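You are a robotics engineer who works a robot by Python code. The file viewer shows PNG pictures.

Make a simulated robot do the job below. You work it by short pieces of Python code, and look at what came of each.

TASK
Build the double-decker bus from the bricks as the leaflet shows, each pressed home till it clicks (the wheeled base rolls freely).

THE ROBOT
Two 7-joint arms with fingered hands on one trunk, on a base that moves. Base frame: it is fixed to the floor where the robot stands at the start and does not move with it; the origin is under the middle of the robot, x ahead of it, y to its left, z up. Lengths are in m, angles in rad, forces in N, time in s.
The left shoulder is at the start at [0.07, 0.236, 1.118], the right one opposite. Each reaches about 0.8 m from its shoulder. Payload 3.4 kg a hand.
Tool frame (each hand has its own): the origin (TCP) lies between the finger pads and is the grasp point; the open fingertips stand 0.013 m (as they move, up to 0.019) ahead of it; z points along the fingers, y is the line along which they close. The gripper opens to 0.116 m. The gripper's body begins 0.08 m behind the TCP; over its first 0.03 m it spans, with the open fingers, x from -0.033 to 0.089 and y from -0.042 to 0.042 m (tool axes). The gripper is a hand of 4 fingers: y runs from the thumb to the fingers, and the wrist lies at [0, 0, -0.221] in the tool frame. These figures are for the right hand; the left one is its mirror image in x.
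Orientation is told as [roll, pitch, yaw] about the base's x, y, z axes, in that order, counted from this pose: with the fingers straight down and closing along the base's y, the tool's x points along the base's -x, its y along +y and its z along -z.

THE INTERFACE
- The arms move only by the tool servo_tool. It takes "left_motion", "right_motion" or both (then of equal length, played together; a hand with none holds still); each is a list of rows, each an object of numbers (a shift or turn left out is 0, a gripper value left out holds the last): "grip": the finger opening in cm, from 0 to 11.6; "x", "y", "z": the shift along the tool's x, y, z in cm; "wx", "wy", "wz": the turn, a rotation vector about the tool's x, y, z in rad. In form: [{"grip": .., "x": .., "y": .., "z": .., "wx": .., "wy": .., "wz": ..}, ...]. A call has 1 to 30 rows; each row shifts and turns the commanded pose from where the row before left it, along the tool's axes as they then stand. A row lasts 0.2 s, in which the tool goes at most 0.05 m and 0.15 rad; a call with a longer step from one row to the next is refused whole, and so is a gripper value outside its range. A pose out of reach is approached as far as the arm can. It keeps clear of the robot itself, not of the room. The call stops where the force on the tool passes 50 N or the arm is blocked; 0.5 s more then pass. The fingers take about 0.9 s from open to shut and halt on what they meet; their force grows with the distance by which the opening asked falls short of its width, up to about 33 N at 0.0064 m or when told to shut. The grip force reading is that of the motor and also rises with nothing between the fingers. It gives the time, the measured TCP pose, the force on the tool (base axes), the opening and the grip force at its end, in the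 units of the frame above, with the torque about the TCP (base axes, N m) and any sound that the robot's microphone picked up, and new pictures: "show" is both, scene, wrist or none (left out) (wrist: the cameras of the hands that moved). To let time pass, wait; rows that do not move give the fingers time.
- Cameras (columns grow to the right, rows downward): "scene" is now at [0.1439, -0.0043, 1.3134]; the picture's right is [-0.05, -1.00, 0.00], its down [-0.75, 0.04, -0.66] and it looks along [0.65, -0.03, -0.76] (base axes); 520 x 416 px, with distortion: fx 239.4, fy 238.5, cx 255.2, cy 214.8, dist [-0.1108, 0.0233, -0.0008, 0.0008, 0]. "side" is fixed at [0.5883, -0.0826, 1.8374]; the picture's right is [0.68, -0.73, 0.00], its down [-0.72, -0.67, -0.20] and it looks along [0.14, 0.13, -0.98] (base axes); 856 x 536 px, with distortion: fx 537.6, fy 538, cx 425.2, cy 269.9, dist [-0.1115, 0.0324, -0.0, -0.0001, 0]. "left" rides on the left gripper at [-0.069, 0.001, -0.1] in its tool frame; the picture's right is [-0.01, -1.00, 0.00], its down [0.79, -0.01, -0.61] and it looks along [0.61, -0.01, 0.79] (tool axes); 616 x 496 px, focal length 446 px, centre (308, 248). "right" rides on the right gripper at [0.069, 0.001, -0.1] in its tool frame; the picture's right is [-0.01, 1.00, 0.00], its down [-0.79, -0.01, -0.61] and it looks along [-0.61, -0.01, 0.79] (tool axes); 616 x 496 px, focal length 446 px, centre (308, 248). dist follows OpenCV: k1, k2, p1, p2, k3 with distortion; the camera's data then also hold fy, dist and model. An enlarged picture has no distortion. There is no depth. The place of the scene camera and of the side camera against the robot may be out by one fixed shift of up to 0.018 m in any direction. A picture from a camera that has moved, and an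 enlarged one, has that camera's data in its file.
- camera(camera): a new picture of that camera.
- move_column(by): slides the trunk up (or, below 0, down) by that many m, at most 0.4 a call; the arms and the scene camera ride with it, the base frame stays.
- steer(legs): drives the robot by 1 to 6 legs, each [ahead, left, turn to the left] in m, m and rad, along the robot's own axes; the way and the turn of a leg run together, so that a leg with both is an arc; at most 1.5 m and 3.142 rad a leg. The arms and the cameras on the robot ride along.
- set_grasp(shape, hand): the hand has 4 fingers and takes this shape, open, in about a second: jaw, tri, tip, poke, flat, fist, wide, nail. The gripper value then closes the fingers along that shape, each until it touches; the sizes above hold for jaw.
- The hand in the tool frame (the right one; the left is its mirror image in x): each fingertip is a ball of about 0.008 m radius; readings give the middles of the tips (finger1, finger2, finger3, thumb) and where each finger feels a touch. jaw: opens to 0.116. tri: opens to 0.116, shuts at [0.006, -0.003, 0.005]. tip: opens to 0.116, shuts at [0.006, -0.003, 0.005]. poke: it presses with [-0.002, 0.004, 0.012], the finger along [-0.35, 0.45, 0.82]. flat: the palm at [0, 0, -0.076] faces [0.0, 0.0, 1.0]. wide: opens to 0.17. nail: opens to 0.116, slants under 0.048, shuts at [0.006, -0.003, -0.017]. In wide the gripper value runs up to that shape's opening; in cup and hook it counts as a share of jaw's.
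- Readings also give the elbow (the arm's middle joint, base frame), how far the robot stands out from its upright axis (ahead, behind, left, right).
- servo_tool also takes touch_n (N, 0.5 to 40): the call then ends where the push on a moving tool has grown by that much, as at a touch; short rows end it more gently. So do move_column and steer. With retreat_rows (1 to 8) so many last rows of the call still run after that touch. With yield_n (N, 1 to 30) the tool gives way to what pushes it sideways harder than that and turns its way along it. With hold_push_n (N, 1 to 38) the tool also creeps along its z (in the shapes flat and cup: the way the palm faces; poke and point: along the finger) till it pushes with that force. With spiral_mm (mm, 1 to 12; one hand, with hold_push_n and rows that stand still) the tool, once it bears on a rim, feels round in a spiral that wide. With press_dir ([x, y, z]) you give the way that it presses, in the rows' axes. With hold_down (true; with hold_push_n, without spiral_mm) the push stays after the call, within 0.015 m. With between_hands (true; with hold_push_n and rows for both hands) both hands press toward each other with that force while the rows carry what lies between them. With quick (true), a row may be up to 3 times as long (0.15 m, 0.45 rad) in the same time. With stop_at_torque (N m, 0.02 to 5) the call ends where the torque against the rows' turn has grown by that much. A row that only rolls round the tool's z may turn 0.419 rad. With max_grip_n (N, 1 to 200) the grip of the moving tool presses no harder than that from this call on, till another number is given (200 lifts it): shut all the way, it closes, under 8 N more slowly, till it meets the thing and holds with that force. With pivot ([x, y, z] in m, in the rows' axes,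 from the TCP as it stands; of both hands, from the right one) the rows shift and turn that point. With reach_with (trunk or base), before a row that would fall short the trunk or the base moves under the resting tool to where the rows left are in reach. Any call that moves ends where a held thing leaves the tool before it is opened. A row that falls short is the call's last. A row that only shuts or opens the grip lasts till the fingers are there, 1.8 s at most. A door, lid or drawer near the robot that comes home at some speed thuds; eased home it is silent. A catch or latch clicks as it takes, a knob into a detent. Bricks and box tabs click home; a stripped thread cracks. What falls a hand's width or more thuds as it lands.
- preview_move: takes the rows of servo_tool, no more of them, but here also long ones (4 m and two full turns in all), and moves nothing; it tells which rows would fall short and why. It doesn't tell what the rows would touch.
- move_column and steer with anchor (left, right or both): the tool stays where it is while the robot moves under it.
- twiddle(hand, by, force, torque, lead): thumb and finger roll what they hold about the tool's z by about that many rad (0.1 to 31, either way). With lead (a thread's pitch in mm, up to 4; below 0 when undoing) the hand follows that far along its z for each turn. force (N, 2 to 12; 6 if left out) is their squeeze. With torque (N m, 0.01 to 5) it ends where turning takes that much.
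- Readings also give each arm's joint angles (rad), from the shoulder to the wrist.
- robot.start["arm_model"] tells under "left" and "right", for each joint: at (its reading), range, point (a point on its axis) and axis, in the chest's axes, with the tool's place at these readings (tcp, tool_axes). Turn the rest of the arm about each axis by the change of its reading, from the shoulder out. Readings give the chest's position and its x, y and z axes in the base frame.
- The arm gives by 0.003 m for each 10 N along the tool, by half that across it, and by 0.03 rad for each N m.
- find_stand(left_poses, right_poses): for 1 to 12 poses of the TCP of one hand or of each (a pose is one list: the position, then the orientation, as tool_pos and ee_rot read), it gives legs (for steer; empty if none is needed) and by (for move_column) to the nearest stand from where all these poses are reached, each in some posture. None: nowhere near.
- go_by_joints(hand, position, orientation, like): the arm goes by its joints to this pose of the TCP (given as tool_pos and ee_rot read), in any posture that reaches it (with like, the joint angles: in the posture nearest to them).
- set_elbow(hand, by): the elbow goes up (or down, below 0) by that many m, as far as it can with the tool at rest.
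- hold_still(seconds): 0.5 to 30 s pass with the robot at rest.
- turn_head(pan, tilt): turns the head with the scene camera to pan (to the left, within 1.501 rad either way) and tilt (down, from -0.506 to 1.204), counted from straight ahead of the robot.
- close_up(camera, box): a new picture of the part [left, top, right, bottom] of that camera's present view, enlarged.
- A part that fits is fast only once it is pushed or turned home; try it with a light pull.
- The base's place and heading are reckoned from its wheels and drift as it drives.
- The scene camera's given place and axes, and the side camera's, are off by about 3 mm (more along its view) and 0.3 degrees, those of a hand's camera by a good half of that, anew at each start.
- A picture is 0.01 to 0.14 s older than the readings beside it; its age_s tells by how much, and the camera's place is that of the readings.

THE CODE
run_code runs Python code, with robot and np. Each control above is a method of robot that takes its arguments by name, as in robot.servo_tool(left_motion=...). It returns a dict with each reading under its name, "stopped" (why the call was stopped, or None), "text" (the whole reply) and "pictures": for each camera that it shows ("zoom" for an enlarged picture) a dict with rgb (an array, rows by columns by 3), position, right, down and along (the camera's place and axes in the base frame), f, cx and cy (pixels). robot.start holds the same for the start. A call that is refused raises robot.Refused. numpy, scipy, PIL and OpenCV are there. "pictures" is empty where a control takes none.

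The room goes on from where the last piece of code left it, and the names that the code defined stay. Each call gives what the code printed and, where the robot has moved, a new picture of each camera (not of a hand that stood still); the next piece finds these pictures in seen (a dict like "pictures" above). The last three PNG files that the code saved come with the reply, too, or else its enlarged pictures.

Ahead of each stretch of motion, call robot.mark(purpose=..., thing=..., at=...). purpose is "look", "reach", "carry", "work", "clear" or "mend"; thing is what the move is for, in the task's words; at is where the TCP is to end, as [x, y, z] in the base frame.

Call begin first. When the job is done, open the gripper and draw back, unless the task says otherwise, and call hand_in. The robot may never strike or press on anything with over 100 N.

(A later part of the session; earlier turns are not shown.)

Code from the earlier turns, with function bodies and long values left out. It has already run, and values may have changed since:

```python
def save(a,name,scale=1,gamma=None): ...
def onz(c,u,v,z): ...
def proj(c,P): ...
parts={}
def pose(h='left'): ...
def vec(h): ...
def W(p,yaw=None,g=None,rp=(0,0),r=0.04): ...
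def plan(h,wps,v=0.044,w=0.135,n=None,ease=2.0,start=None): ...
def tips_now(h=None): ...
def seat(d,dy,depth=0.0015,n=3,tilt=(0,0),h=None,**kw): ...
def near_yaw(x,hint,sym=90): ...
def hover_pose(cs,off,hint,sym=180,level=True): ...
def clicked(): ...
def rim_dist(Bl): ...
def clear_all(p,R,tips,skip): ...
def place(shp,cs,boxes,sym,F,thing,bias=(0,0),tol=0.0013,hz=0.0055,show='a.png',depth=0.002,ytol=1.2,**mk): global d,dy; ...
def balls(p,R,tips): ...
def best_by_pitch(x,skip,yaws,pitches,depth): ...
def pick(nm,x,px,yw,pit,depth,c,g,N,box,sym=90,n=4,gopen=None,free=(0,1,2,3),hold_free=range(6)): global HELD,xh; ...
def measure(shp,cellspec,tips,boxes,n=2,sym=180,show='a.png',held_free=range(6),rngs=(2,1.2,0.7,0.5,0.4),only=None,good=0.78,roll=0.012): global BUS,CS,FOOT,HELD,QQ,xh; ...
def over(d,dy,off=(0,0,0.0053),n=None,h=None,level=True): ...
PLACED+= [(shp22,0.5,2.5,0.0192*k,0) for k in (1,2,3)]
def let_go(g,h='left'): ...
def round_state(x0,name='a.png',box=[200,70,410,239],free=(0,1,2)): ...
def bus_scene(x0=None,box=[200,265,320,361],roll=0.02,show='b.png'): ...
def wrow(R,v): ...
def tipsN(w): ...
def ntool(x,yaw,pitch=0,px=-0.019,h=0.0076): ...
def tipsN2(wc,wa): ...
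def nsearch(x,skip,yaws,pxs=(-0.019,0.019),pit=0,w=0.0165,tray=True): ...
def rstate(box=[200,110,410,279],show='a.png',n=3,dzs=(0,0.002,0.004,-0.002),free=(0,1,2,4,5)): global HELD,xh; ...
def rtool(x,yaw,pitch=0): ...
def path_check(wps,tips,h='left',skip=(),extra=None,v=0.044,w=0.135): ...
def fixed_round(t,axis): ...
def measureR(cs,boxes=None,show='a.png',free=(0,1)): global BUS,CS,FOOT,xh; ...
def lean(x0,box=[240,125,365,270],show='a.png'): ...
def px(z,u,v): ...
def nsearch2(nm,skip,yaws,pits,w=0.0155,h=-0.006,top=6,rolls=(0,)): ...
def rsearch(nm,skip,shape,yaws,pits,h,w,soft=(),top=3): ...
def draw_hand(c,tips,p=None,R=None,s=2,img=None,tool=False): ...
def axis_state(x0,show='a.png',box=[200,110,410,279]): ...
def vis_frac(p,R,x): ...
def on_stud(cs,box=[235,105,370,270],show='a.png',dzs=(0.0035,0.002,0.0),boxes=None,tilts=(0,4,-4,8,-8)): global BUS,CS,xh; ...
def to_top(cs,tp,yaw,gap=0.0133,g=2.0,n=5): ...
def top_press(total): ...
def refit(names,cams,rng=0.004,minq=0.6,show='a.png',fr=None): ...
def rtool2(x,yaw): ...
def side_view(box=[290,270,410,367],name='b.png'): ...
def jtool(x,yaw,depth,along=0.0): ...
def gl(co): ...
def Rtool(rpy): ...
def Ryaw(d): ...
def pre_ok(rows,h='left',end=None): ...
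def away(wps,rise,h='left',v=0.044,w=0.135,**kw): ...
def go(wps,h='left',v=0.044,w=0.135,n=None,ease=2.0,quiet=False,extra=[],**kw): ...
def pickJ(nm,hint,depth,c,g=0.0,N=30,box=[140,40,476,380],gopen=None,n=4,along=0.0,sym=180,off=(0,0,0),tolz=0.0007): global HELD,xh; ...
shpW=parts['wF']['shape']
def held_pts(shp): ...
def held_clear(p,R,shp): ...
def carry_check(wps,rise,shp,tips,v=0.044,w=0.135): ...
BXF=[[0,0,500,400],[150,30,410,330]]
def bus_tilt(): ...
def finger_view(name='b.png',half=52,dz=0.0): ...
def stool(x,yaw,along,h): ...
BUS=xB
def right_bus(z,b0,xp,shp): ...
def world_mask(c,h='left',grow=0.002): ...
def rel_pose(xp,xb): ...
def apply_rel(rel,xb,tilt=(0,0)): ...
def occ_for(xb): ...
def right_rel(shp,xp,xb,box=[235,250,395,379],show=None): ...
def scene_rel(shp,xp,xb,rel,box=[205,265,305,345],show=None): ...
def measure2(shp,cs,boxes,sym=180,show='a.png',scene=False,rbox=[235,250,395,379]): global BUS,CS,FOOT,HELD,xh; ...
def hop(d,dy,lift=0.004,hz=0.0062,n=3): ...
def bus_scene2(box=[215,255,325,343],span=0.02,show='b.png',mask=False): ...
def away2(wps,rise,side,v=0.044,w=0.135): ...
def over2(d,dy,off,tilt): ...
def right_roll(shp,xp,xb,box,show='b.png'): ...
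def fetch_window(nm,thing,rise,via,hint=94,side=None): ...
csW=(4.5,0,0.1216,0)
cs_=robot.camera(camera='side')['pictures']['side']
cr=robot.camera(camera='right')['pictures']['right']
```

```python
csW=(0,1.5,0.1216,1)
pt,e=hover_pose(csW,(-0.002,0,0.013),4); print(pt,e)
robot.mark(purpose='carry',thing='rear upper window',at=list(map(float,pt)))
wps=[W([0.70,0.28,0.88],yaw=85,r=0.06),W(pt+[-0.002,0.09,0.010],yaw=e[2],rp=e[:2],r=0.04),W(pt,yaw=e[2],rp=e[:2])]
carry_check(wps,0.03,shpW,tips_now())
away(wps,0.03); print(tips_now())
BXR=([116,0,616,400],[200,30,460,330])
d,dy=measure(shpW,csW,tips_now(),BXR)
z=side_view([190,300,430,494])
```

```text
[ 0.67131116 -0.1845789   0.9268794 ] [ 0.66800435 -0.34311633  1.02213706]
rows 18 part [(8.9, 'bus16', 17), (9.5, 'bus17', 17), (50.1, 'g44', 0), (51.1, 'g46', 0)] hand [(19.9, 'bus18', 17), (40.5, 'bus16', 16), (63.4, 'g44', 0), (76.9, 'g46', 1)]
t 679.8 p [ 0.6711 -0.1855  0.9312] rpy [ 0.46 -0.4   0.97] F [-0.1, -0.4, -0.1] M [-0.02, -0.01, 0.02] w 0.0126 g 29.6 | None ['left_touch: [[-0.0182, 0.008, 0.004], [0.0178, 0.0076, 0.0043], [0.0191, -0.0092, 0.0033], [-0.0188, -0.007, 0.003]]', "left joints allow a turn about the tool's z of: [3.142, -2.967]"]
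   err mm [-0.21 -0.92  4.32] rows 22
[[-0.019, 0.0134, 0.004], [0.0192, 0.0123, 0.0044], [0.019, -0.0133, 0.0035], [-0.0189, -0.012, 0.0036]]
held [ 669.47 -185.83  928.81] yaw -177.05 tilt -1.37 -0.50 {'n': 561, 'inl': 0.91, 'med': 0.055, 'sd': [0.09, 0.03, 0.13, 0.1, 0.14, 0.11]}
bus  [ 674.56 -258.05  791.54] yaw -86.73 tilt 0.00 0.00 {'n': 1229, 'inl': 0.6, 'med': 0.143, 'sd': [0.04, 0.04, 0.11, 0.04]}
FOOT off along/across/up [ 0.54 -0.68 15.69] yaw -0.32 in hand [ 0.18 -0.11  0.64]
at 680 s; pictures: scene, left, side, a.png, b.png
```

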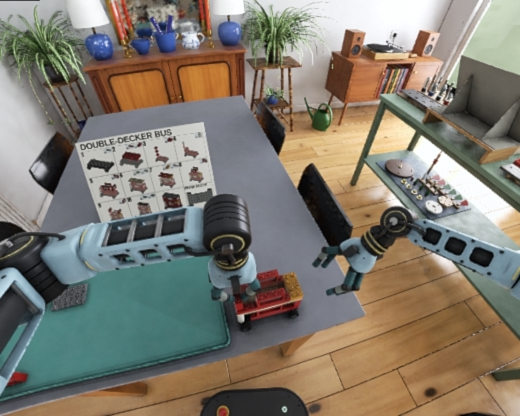

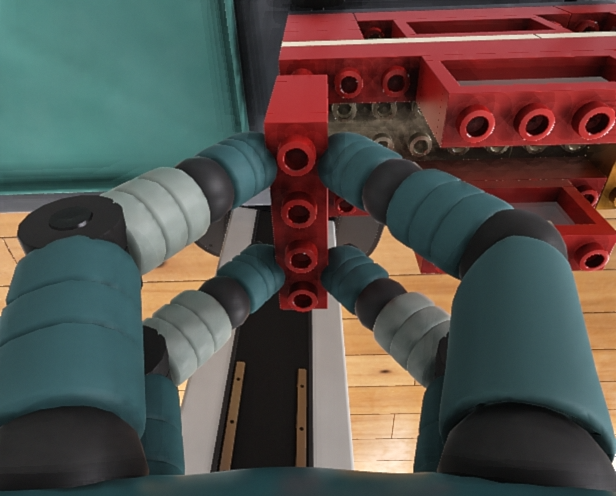

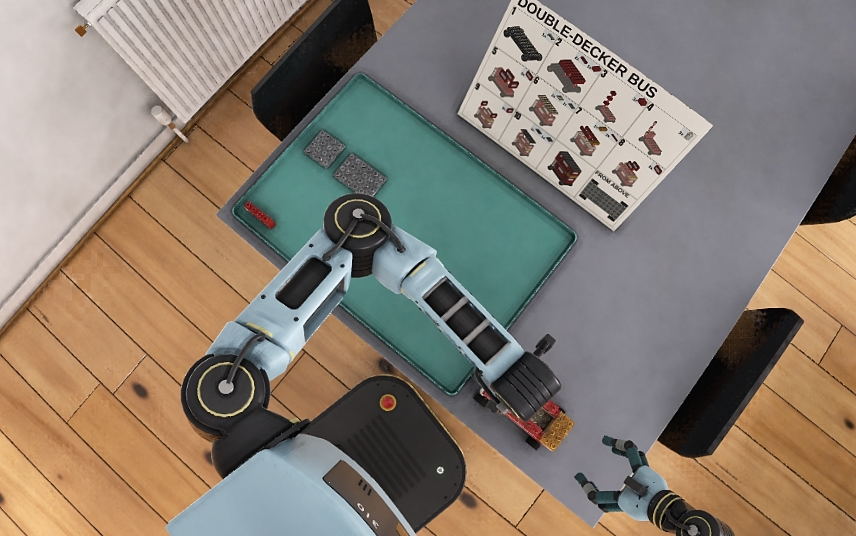

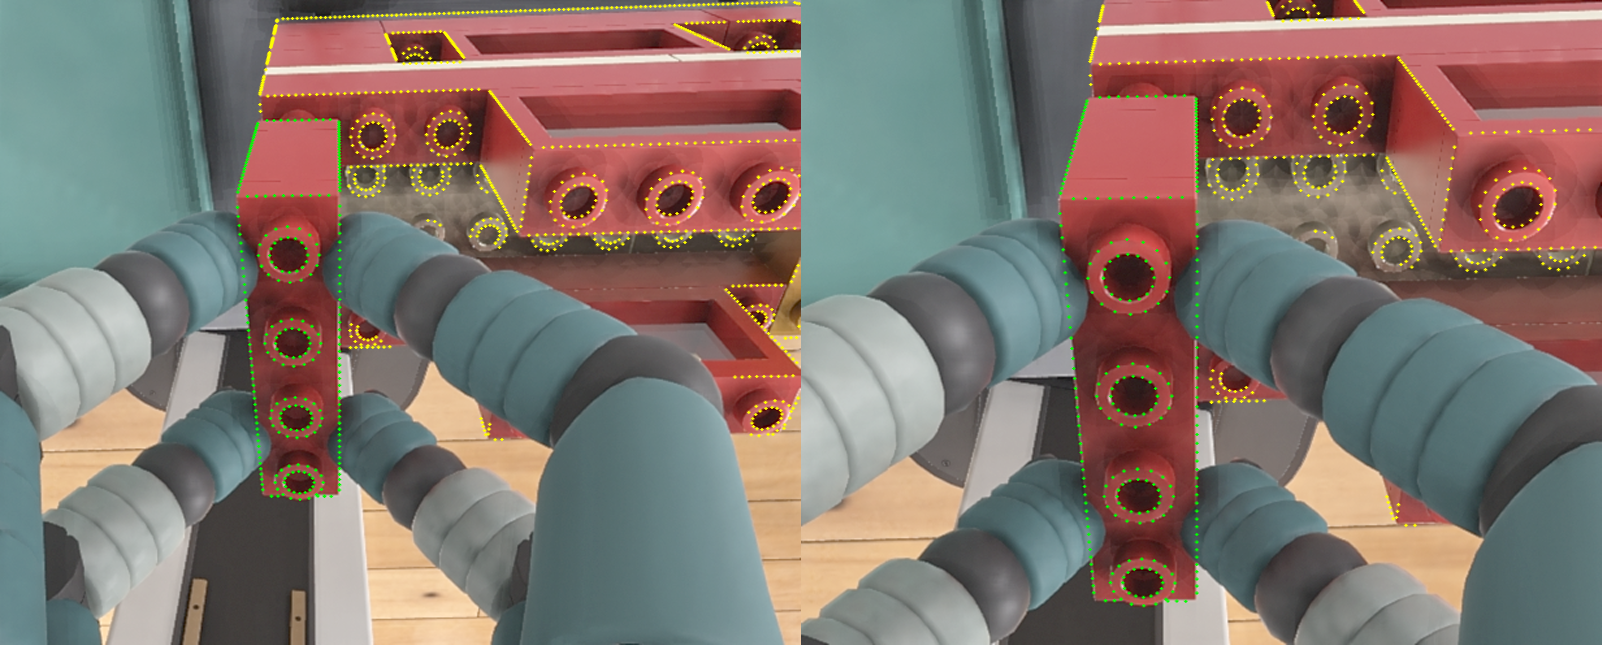

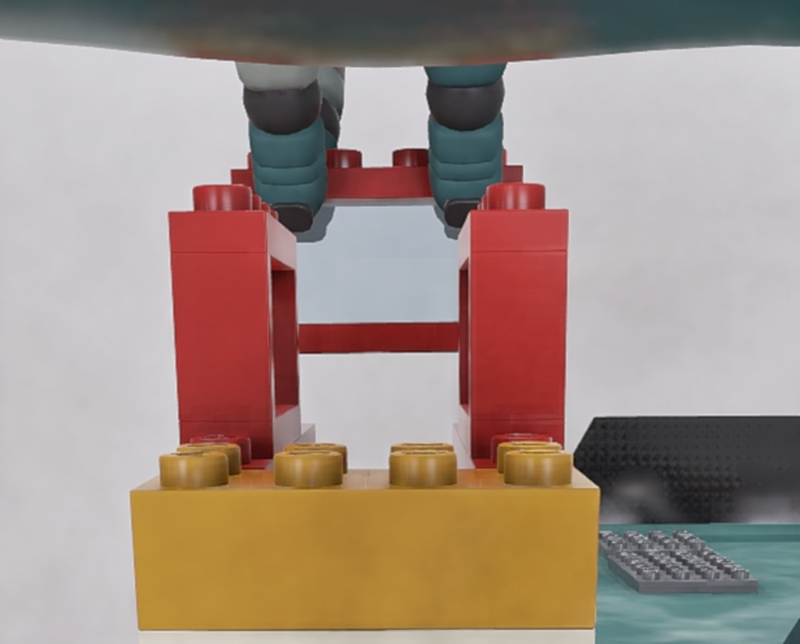

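```python
ck=place(shpW,csW,BXR,180,8,'rear upper window',tol=0.0009); print(ck)
z=side_view([190,300,430,494])
```

```text
t 680.7 p [ 0.6708 -0.1839  0.9187] rpy [ 1.72 -0.06  1.49] F [-0.1, -0.1, -0.1] M [0.01, 0.0, 0.0] w 0.0126 g 29.8 | None ['left_touch: [[-0.0191, 0.0085, 0.004], [0.0179, 0.0071, 0.0044], [0.0187, -0.009, 0.0043], [-0.0184, -0.0066, 0.003]]', "left joints allow a turn about the tool's z of: [3.142, -2.967]"]
held [ 670.55 -185.04  918.5 ] yaw -176.55 tilt -0.00 -0.05 {'n': 560, 'inl': 0.92, 'med': 0.051, 'sd': [0.08, 0.03, 0.13, 0.1, 0.14, 0.1]}
bus  [ 675.42 -258.07  790.9 ] yaw -86.72 tilt 0.00 0.00 {'n': 1114, 'inl': 0.72, 'med': 0.113, 'sd': [0.04, 0.04, 0.12, 0.04]}
FOOT off along/across/up [-1.19 -0.64  6.  ] yaw 0.16 in hand [ 0.17 -0.12  0.61]
t 681.3 p [ 0.6717 -0.1869  0.9188] rpy [ 1.83 -0.17  1.09] F [0.6, -0.4, 0.4] M [0.02, 0.03, -0.01] w 0.0125 g 29.3 | None ['left_touch: [[-0.0192, 0.0073, 0.0041], [0.0179, 0.0076, 0.0028], [0.0192, -0.0085, 0.0042], [-0.0183, -0.007, 0.0026]]', "left joints allow a turn about the tool's z of: [3.142, -2.967]"]
held [ 670.8  -186.98  919.54] yaw -177.25 tilt 0.25 0.02 {'n': 564, 'inl': 0.93, 'med': 0.046, 'sd': [0.08, 0.03, 0.12, 0.09, 0.13, 0.1]}
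bus  [ 674.54 -258.77  792.78] yaw -86.83 tilt 0.00 0.00 {'n': 1100, 'inl': 0.73, 'med': 0.106, 'sd': [0.04, 0.03, 0.1, 0.04]}
FOOT off along/across/up [-0.05  0.24  5.16] yaw -0.42 in hand [ 0.32 -0.16  0.64]
t 682.6 p [ 0.6722 -0.1864  0.9179] rpy [1.89 0.   1.49] F [-0.5, -0.4, 2.7] M [-0.01, 0.03, 0.0] w 0.0126 g 29.7 | None ['left_touch: [[-0.0187, 0.0085, 0.0039], [0.018, 0.0073, 0.0048], [0.0186, -0.0092, 0.0046], [-0.018, -0.0071, 0.0033]]', "left joints allow a turn about the tool's z of: [3.142, -2.967]"]
held [ 670.99 -186.04  916.52] yaw -176.92 tilt 0.31 0.00 {'n': 565, 'inl': 0.94, 'med': 0.047, 'sd': [0.08, 0.03, 0.12, 0.09, 0.13, 0.1]}
bus  [ 675.21 -257.68  791.78] yaw -86.69 tilt 0.00 0.00 {'n': 1050, 'inl': 0.71, 'med': 0.11, 'sd': [0.05, 0.03, 0.11, 0.04]}
FOOT off along/across/up [ 0.03 -0.07  3.15] yaw -0.22 in hand [ 0.39 -0.15  0.54]
t 683.4 p [ 0.6732 -0.1853  0.9142] rpy [ 1.89 -0.11  1.49] F [1.0, 0.4, 7.3] M [-0.01, 0.03, 0.03] w 0.0126 g 30.4 | None ['left_touch: [[-0.0193, 0.0081, 0.0041], [0.0175, 0.0072, 0.0038], [0.0188, -0.0092, 0.0043], [-0.0183, -0.0072, 0.0031]]', "left joints allow a turn about the tool's z of: [3.142, -2.967]", 'heard: click']
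held [ 670.43 -186.41  913.27] yaw -176.93 tilt 0.21 -0.02 {'n': 545, 'inl': 0.93, 'med': 0.043, 'sd': [0.12, 0.03, 0.17, 0.09, 0.13, 0.16]}
bus  [ 674.48 -258.08  791.71] yaw -86.77 tilt 0.00 0.00 {'n': 1021, 'inl': 0.75, 'med': 0.103, 'sd': [0.05, 0.03, 0.1, 0.05]}
FOOT off along/across/up [ 0.07  0.02 -0.04] yaw -0.16 in hand [ 0.29 -0.16  0.24]
click True [[-0.019, 0.0134, 0.004], [0.0192, 0.0123, 0.0044], [0.019, -0.0133, 0.0035], [-0.0177, -0.0121, 0.0028]]
True
at 683 s; pictures: scene, left, side, a.png, b.png
```

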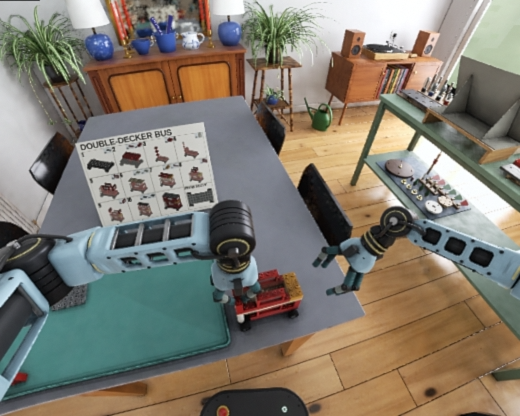

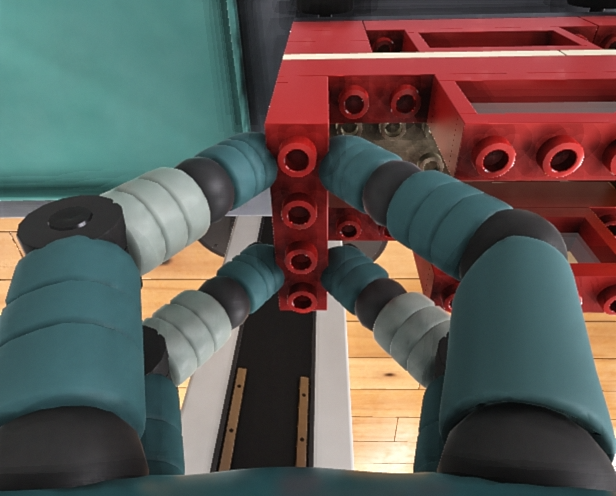

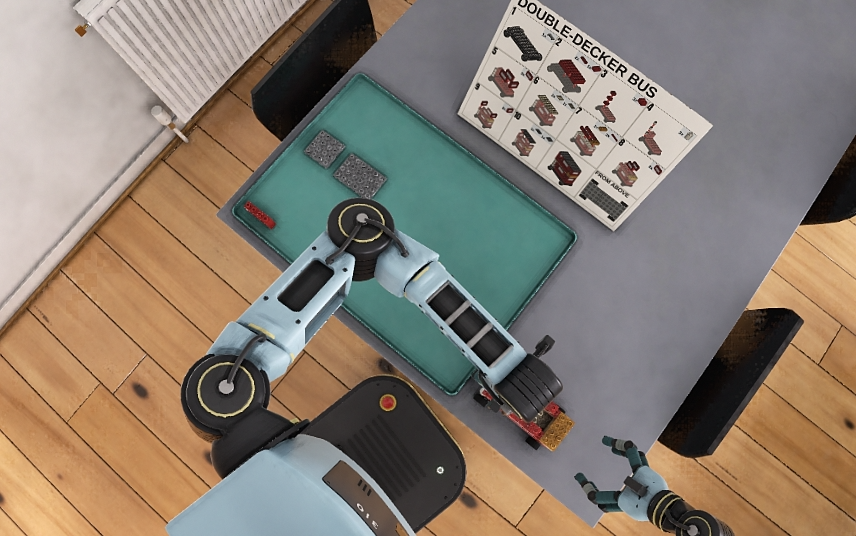

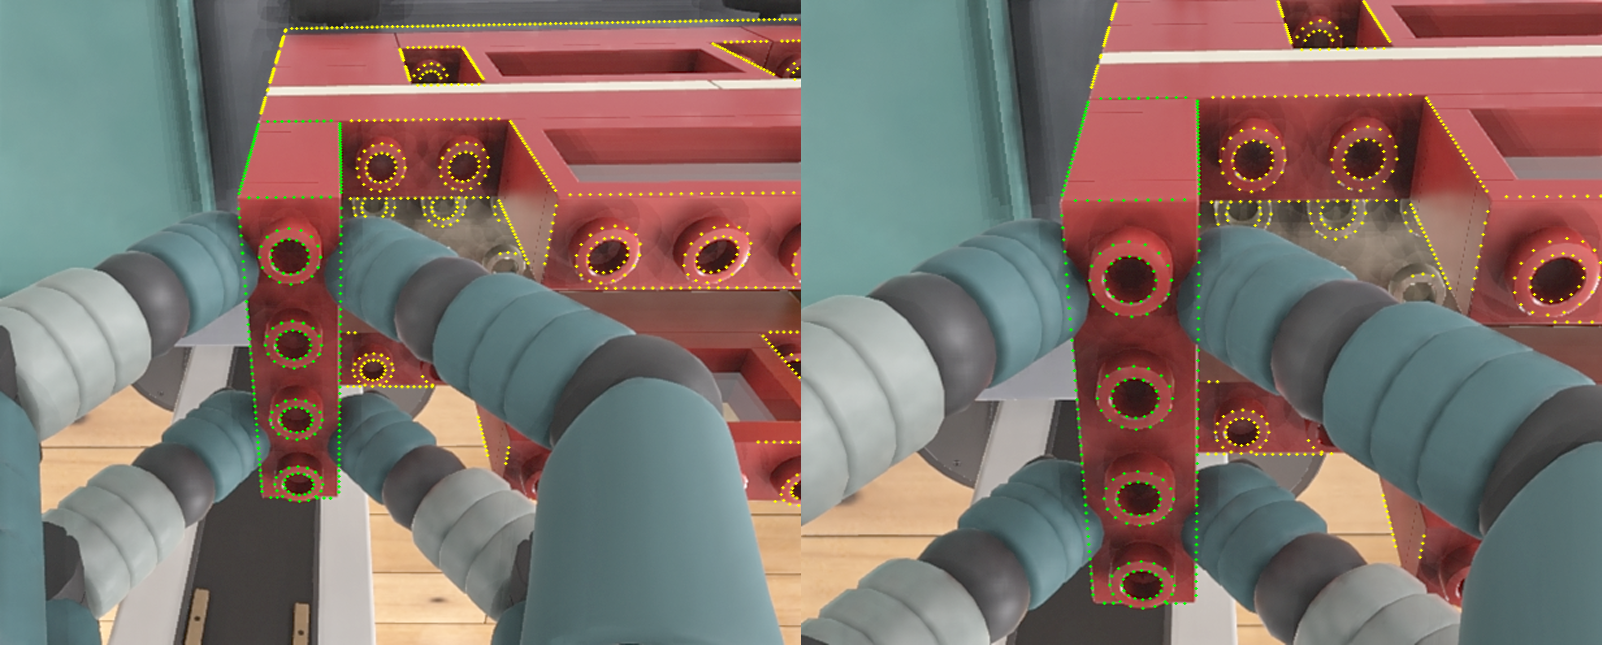

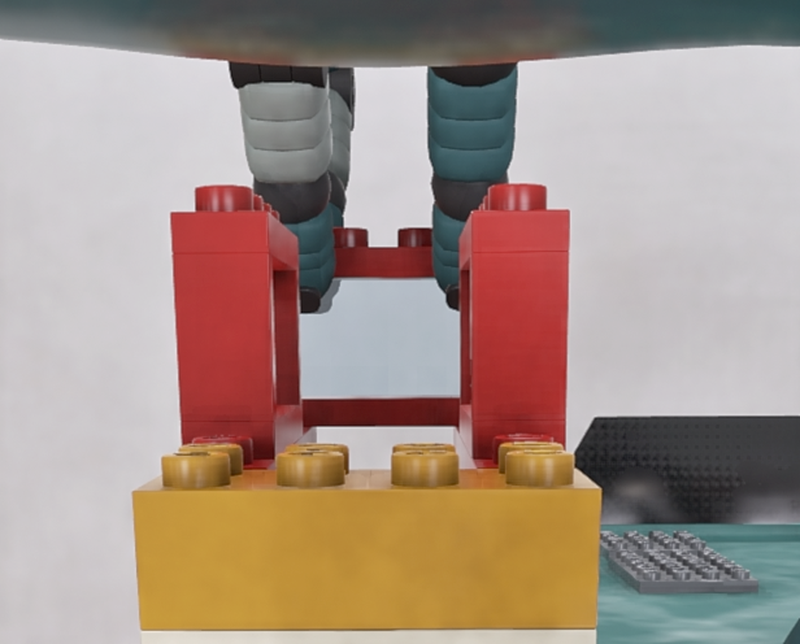

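```python
import inspect
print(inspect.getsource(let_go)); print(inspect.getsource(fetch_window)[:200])
PLACED.append((shpW,)+csW)
robot.mark(purpose='clear',thing='rear upper window',at=list(map(float,pose('left')[0]+[0,0,0.027])))
let_go(2.6)
print(tips_now())
```

```text
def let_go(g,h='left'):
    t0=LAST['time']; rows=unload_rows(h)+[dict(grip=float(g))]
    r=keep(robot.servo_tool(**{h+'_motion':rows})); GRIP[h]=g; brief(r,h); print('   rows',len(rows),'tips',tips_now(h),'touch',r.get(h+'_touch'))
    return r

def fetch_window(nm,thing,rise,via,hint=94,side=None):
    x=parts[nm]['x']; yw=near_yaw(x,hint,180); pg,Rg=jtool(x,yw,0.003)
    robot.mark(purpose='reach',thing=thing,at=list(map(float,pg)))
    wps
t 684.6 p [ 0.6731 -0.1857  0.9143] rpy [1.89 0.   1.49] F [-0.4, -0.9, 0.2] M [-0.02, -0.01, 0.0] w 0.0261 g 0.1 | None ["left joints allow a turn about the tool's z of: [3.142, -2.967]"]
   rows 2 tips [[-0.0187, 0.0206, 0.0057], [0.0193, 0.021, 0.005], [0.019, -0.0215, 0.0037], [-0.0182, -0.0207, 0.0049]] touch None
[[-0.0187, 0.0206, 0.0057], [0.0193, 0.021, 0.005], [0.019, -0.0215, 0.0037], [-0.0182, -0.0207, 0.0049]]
at 685 s; pictures: scene, left, side
```

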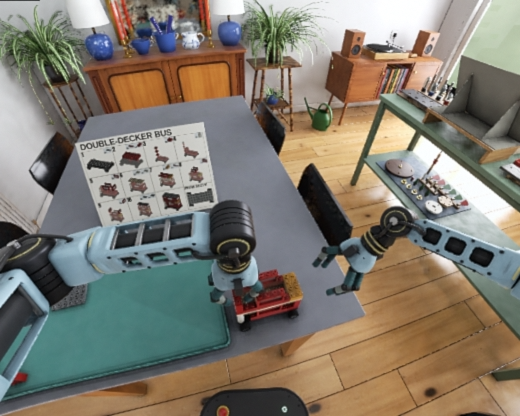

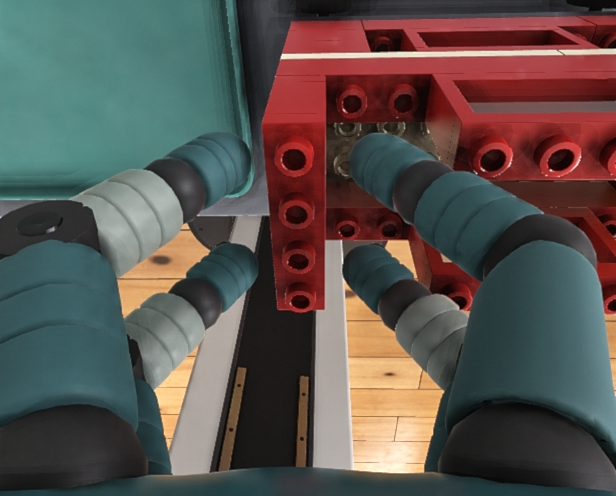

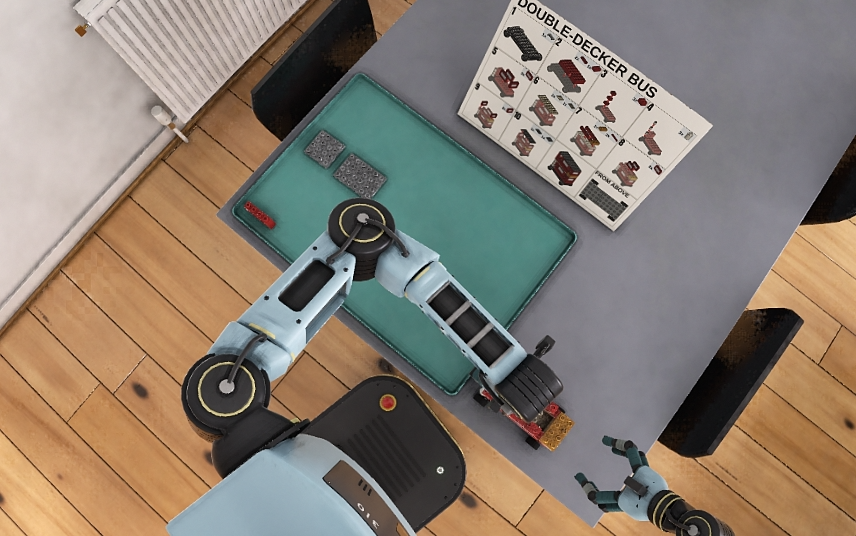

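```python
fetch_window('wB','front upper window',0.027,[W([0.655,-0.09,0.95],yaw=15,g=3.0,r=0.05)])
```

```text
rows 16 part [] hand [(12.7, 'bus20', 1), (21.7, 'wB', 15), (190.2, 'g46', 8)]
t 689.7 p [0.598  0.3867 0.8347] rpy [ 0.000e+00 -6.000e-02  9.523e+01] F [-0.1, -0.5, 0.0] M [0.01, 0.01, 0.02] w 0.0294 g 0.1 | None ["left joints allow a turn about the tool's z of: [2.967, -2.967]"]
   err mm [-0.6  -0.06  0.4 ] rows 20
wB [596.63 386.74 802.41] yaw -84.65 tilt 0.00 0.00 {'n': 353, 'inl': 0.93, 'med': 0.062, 'sd': [0.04, 0.13, 0.25, 0.1]}
    moved [-2.  -0.   0.1]
bus scene [ 675.29 -260.23  788.5 ] yaw -86.73 tilt 0.00 0.00 {'n': 2180, 'inl': 0.45, 'med': 0.224, 'sd': [0.02, 0.02, 0.02]}
bus scene [ 675.68 -265.62  788.5 ] yaw -86.70 tilt 0.00 0.00 {'n': 1735, 'inl': 0.31, 'med': 0.273, 'sd': [0.02, 0.03, 0.03]}
bus scene [ 674.93 -253.33  788.5 ] yaw -86.63 tilt 0.00 0.00 {'n': 1652, 'inl': 0.26, 'med': 0.331, 'sd': [0.02, 0.03, 0.03]}
move [  0.8   0.6 -29.1] [-0.1  -0.09  0.16]
t 690.9 p [0.5975 0.386  0.8048] rpy [1.100e-01 6.000e-02 9.574e+01] F [-0.4, -0.4, 0.0] M [-0.01, -0.05, 0.0] w 0.0294 g 0.1 | None ["left joints allow a turn about the tool's z of: [2.967, -2.967]"]
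wB [597.06 386.64 802.25] yaw -84.54 tilt 0.00 0.00 {'n': 348, 'inl': 0.91, 'med': 0.076, 'sd': [0.04, 0.13, 0.21, 0.1]}
left to go (tool) [-1.27  0.42 -0.06]
t 692.5 p [0.5974 0.3859 0.8048] rpy [1.100e-01 6.000e-02 9.574e+01] F [1.0, 0.1, 0.5] M [-0.01, 0.01, 0.02] w 0.0121 g 30.0 | None ['left_mean force: [0.35, -0.14, -0.03]', 'left_touch: [[-0.0192, 0.0087, 0.0039], [0.0182, 0.0064, 0.0044], [0.0194, -0.0088, 0.0041], [-0.0183, -0.0068, 0.004]]', "left joints allow a turn about the tool's z of: [2.967, -2.967]"]
[[-0.0196, 0.0127, 0.004], [0.0194, 0.0115, 0.0038], [0.0187, -0.0137, 0.0037], [-0.0176, -0.0109, 0.0026]]
held [597.43 386.7  803.66] yaw -80.77 tilt 0.27 -0.87 {'n': 303, 'inl': 0.88, 'med': 0.064, 'sd': [0.04, 0.12, 0.19, 0.12, 0.16, 0.15]}
in hand [-1.31 -0.06  0.58] [ 0.002  0.019 -1.   ]
at 693 s; pictures: scene, left, side, b.png, a.png
```

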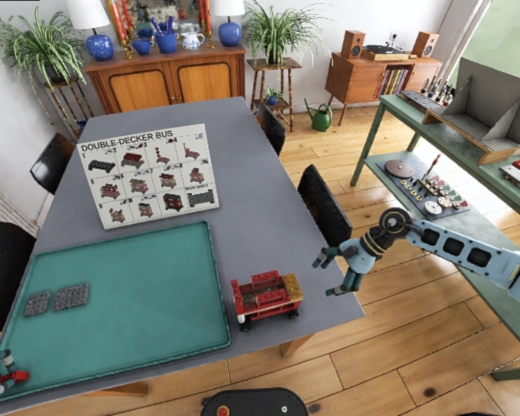

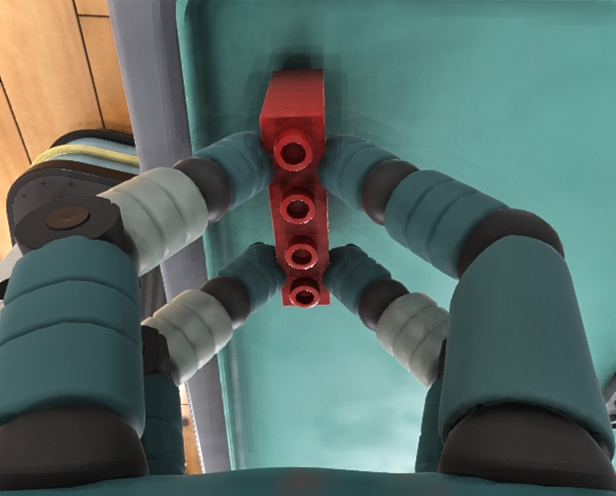

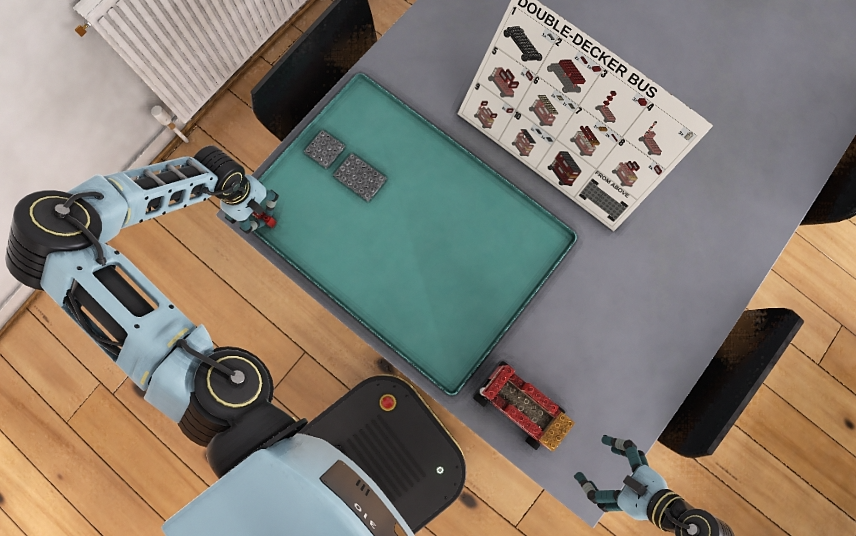

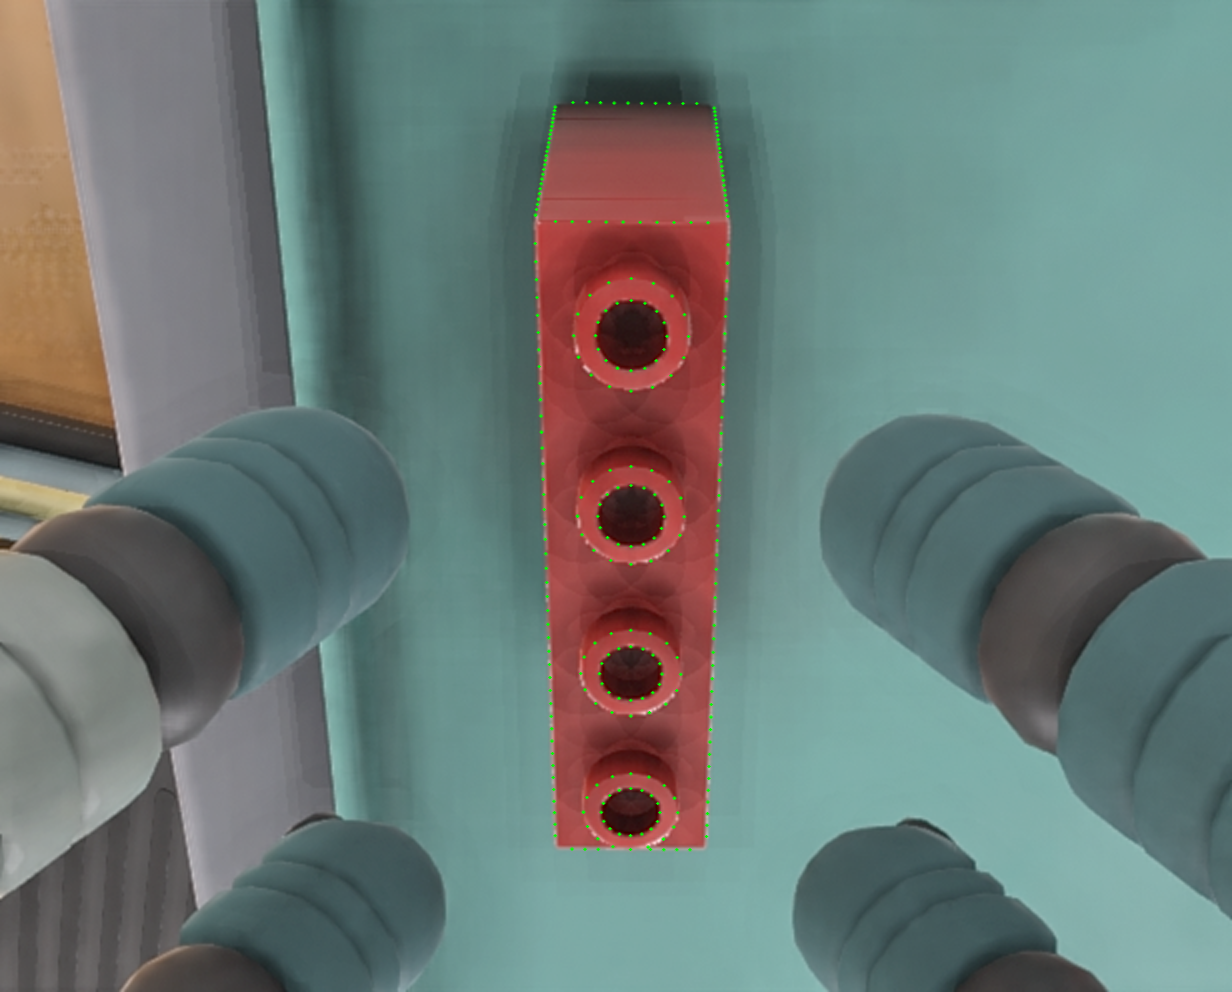

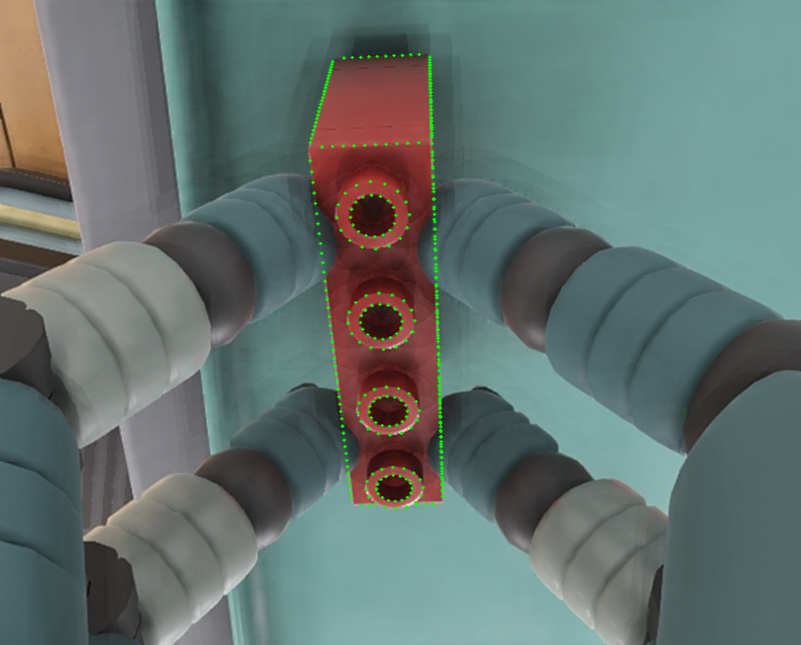

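```python
csW=(9,1.5,0.1216,1)
pt,e=hover_pose(csW,(0,0,0.012),4); print(pt,np.degrees(e) if np.abs(e).max()<3.2 else e)
ee=np.degrees(e) if np.abs(e).max()<3.2 else e
wps=[W([0.66,-0.10,0.978],yaw=25,r=0.06),W([pt[0],pt[1]+0.004,0.978],yaw=ee[2],rp=(ee[0],ee[1]),r=0.028),W(pt,yaw=ee[2],rp=(ee[0],ee[1]))]
carry_check(wps,0.03,shpW,tips_now())
```

```text
[ 0.67723588 -0.32991626  0.9258953 ] [ 63.34952668   8.09131451 -15.47137884]
rows 24 part [(-2.6, 'bus19', 23), (21.0, 'bus20', 16), (24.5, 'bus18', 18), (153.0, 'g46', 3)] hand [(23.5, 'bus15', 23), (28.2, 'bus19', 23), (41.0, 'bus18', 19), (45.0, 'bus20', 15)]
at 693 s; pictures: none, as the robot has not moved
```

```python
print(e)
wps=[W([0.66,-0.10,0.978],yaw=25,r=0.06),W([pt[0],pt[1]+0.002,0.978],yaw=e[2],rp=(e[0],e[1]),r=0.028),W(pt,yaw=e[2],rp=(e[0],e[1]))]
carry_check(wps,0.03,shpW,tips_now())
assert abs(e[0])<3 and abs(e[1])<3 and abs(e[2])<8
```

```text
[ 1.10565782  0.14122008 -0.2700265 ]
rows 20 part [(7.9, 'bus15', 19), (18.6, 'bus18', 17), (21.5, 'bus19', 15), (21.5, 'bus20', 14)] hand [(17.9, 'bus19', 19), (44.3, 'bus18', 17), (48.7, 'bus20', 14), (146.7, 'g44', 0)]
at 693 s; pictures: none, as the robot has not moved
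```

```python
robot.mark(purpose='carry',thing='front upper window',at=list(map(float,pt)))
away(wps,0.03)
d,dy=measure(shpW,csW,tips_now(),BXF)
```

```text
t 698.6 p [ 0.6759 -0.3298  0.9272] rpy [ 1.26 -0.06 -0.17] F [0.6, -0.6, -0.8] M [0.0, 0.02, -0.07] w 0.0125 g 30.1 | None ['left_touch: [[-0.0189, 0.0089, 0.0038], [0.0183, 0.0054, 0.004], [0.0183, -0.0097, 0.0043], [-0.018, -0.0067, 0.0034]]', "left joints allow a turn about the tool's z of: [2.967, -3.142]"]
   err mm [-1.34  0.12  1.3 ] rows 24
held [ 677.51 -329.39  925.96] yaw -177.06 tilt -0.36 -0.60 {'n': 606, 'inl': 0.89, 'med': 0.072, 'sd': [0.11, 0.03, 0.16, 0.11, 0.13, 0.14]}
bus  [ 675.24 -257.56  791.98] yaw -86.66 tilt 0.00 0.00 {'n': 1191, 'inl': 0.7, 'med': 0.118, 'sd': [0.03, 0.04, 0.09, 0.03]}
FOOT off along/across/up [ 0.1  -1.53 12.38] yaw -0.4 in hand [-1.43 -0.22  0.72]
at 699 s; pictures: scene, left, side, a.png
```

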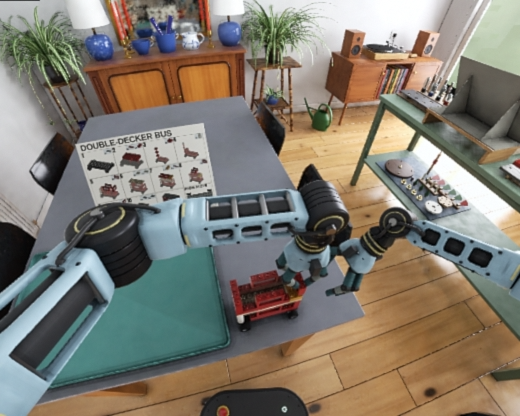

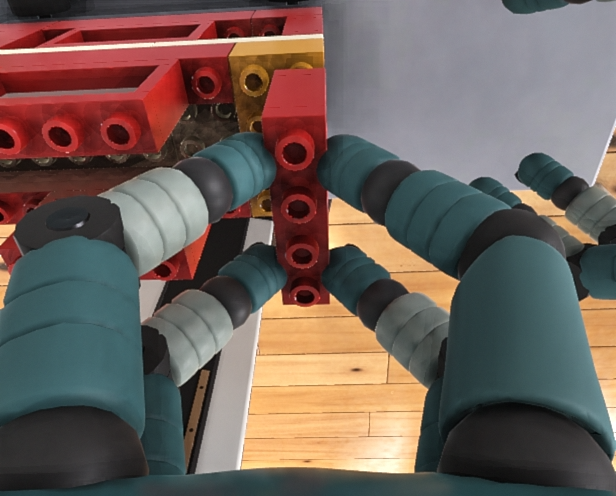

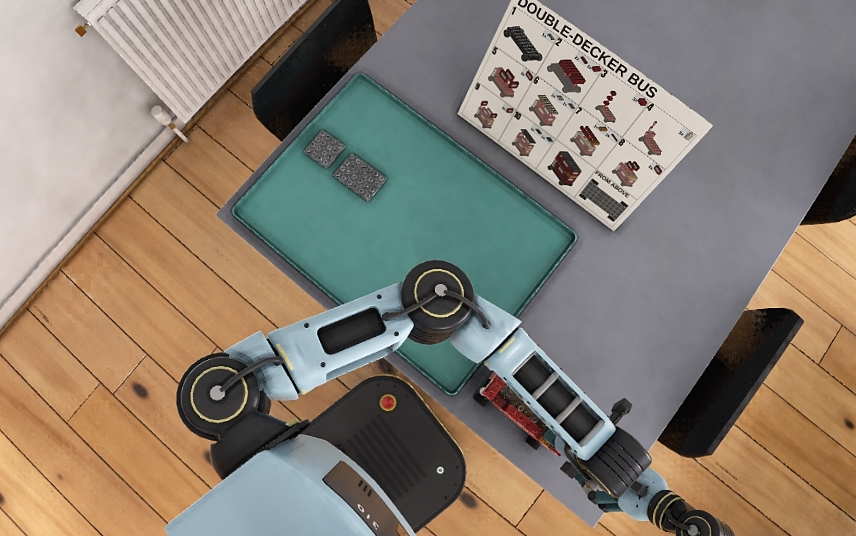

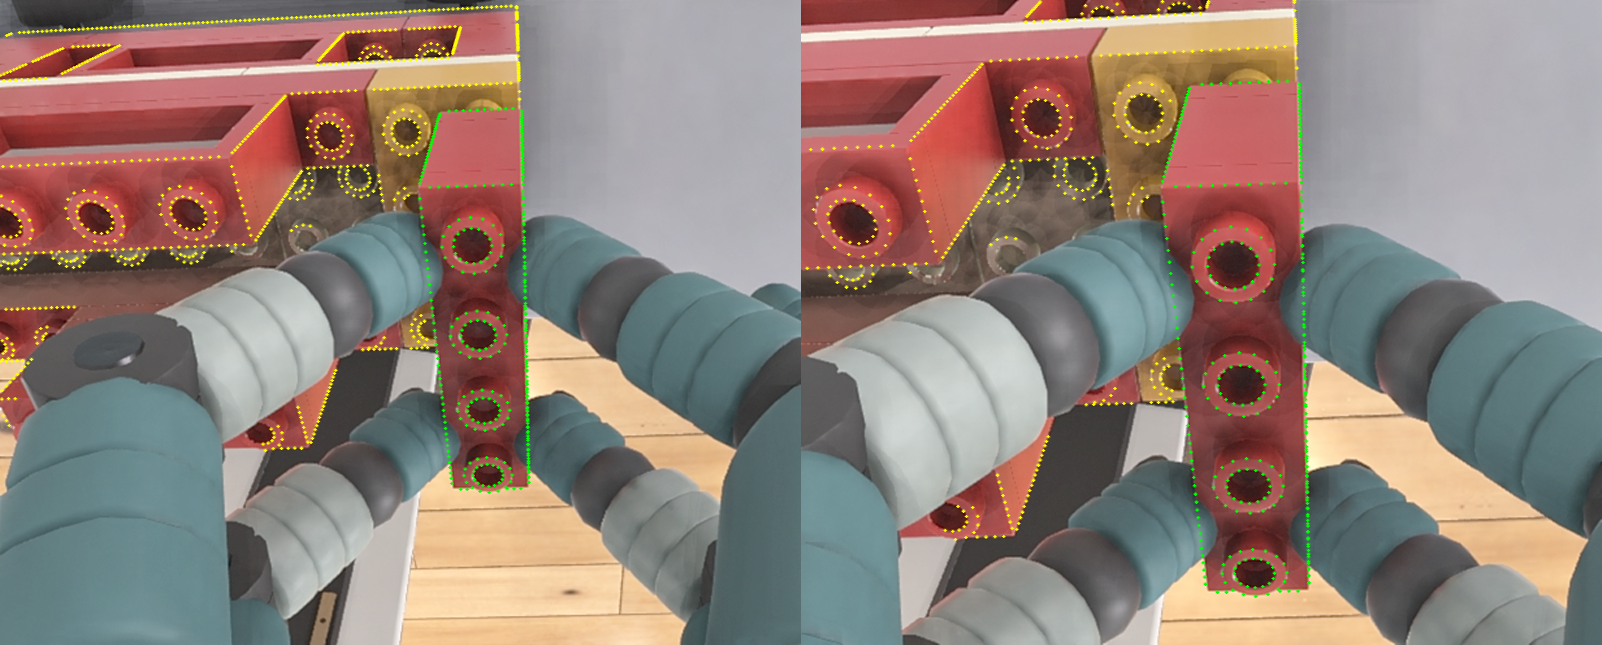

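```python
over(d,dy,(0,0,0.0055)); d,dy=measure(shpW,csW,tips_now(),BXF)
if np.abs(d[:2]).max()<0.0009 and abs(dy)<1.2:
    robot.mark(purpose='work',thing='press the front upper window home',at=list(map(float,pose('left')[0]-[0,0,d[2]])))
    seat(d,dy,depth=0.002); print(clicked())
    d,dy=measure(shpW,csW,tips_now(),BXF); bus_tilt()
```

```text
t 699.7 p [ 0.6788 -0.3302  0.9211] rpy [ 1.43  0.52 -0.23] F [0.1, -0.6, 0.0] M [-0.01, -0.02, 0.0] w 0.0124 g 29.7 | None ['left_touch: [[-0.0189, 0.0093, 0.0043], [0.0186, 0.0069, 0.0038], [0.0196, -0.0093, 0.0042], [-0.0177, -0.0072, 0.0025]]', "left joints allow a turn about the tool's z of: [2.967, -3.142]"]
held [ 679.69 -329.56  917.94] yaw -177.16 tilt -0.20 0.09 {'n': 603, 'inl': 0.89, 'med': 0.064, 'sd': [0.09, 0.03, 0.14, 0.1, 0.12, 0.12]}
bus  [ 675.5  -257.28  790.87] yaw -86.75 tilt 0.00 0.00 {'n': 1051, 'inl': 0.74, 'med': 0.099, 'sd': [0.04, 0.04, 0.1, 0.03]}
FOOT off along/across/up [0.52 0.01 5.48] yaw -0.41 in hand [-1.44 -0.21  0.73]
t 701.0 p [ 0.679  -0.3282  0.9175] rpy [0.86 0.69 0.29] F [-0.8, -1.2, 4.3] M [0.0, -0.02, -0.02] w 0.0124 g 30.1 | None ['left_touch: [[-0.0195, 0.0089, 0.0033], [0.0184, 0.0073, 0.0041], [0.0187, -0.0093, 0.0038], [-0.0181, -0.0073, 0.0031]]', "left joints allow a turn about the tool's z of: [2.967, -3.142]"]
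False
held [ 681.31 -330.29  915.95] yaw -176.87 tilt -0.63 -0.03 {'n': 596, 'inl': 0.86, 'med': 0.068, 'sd': [0.12, 0.04, 0.17, 0.1, 0.13, 0.16]}
bus  [ 677.29 -258.88  791.69] yaw -86.67 tilt 0.00 0.00 {'n': 983, 'inl': 0.7, 'med': 0.112, 'sd': [0.04, 0.03, 0.11, 0.04]}
FOOT off along/across/up [-0.05 -0.15  2.66] yaw -0.2 in hand [-1.45 -0.19  0.51]
bus 6dof [ 677.45 -258.83  791.51] yaw -86.59 tilt 0.03 -0.28 {'n': 1286, 'inl': 0.69, 'med': 0.097, 'sd': [0.04, 0.07, 0.12, 0.03, 0.05, 0.03]}
at 701 s; pictures: scene, left, side, a.png
```

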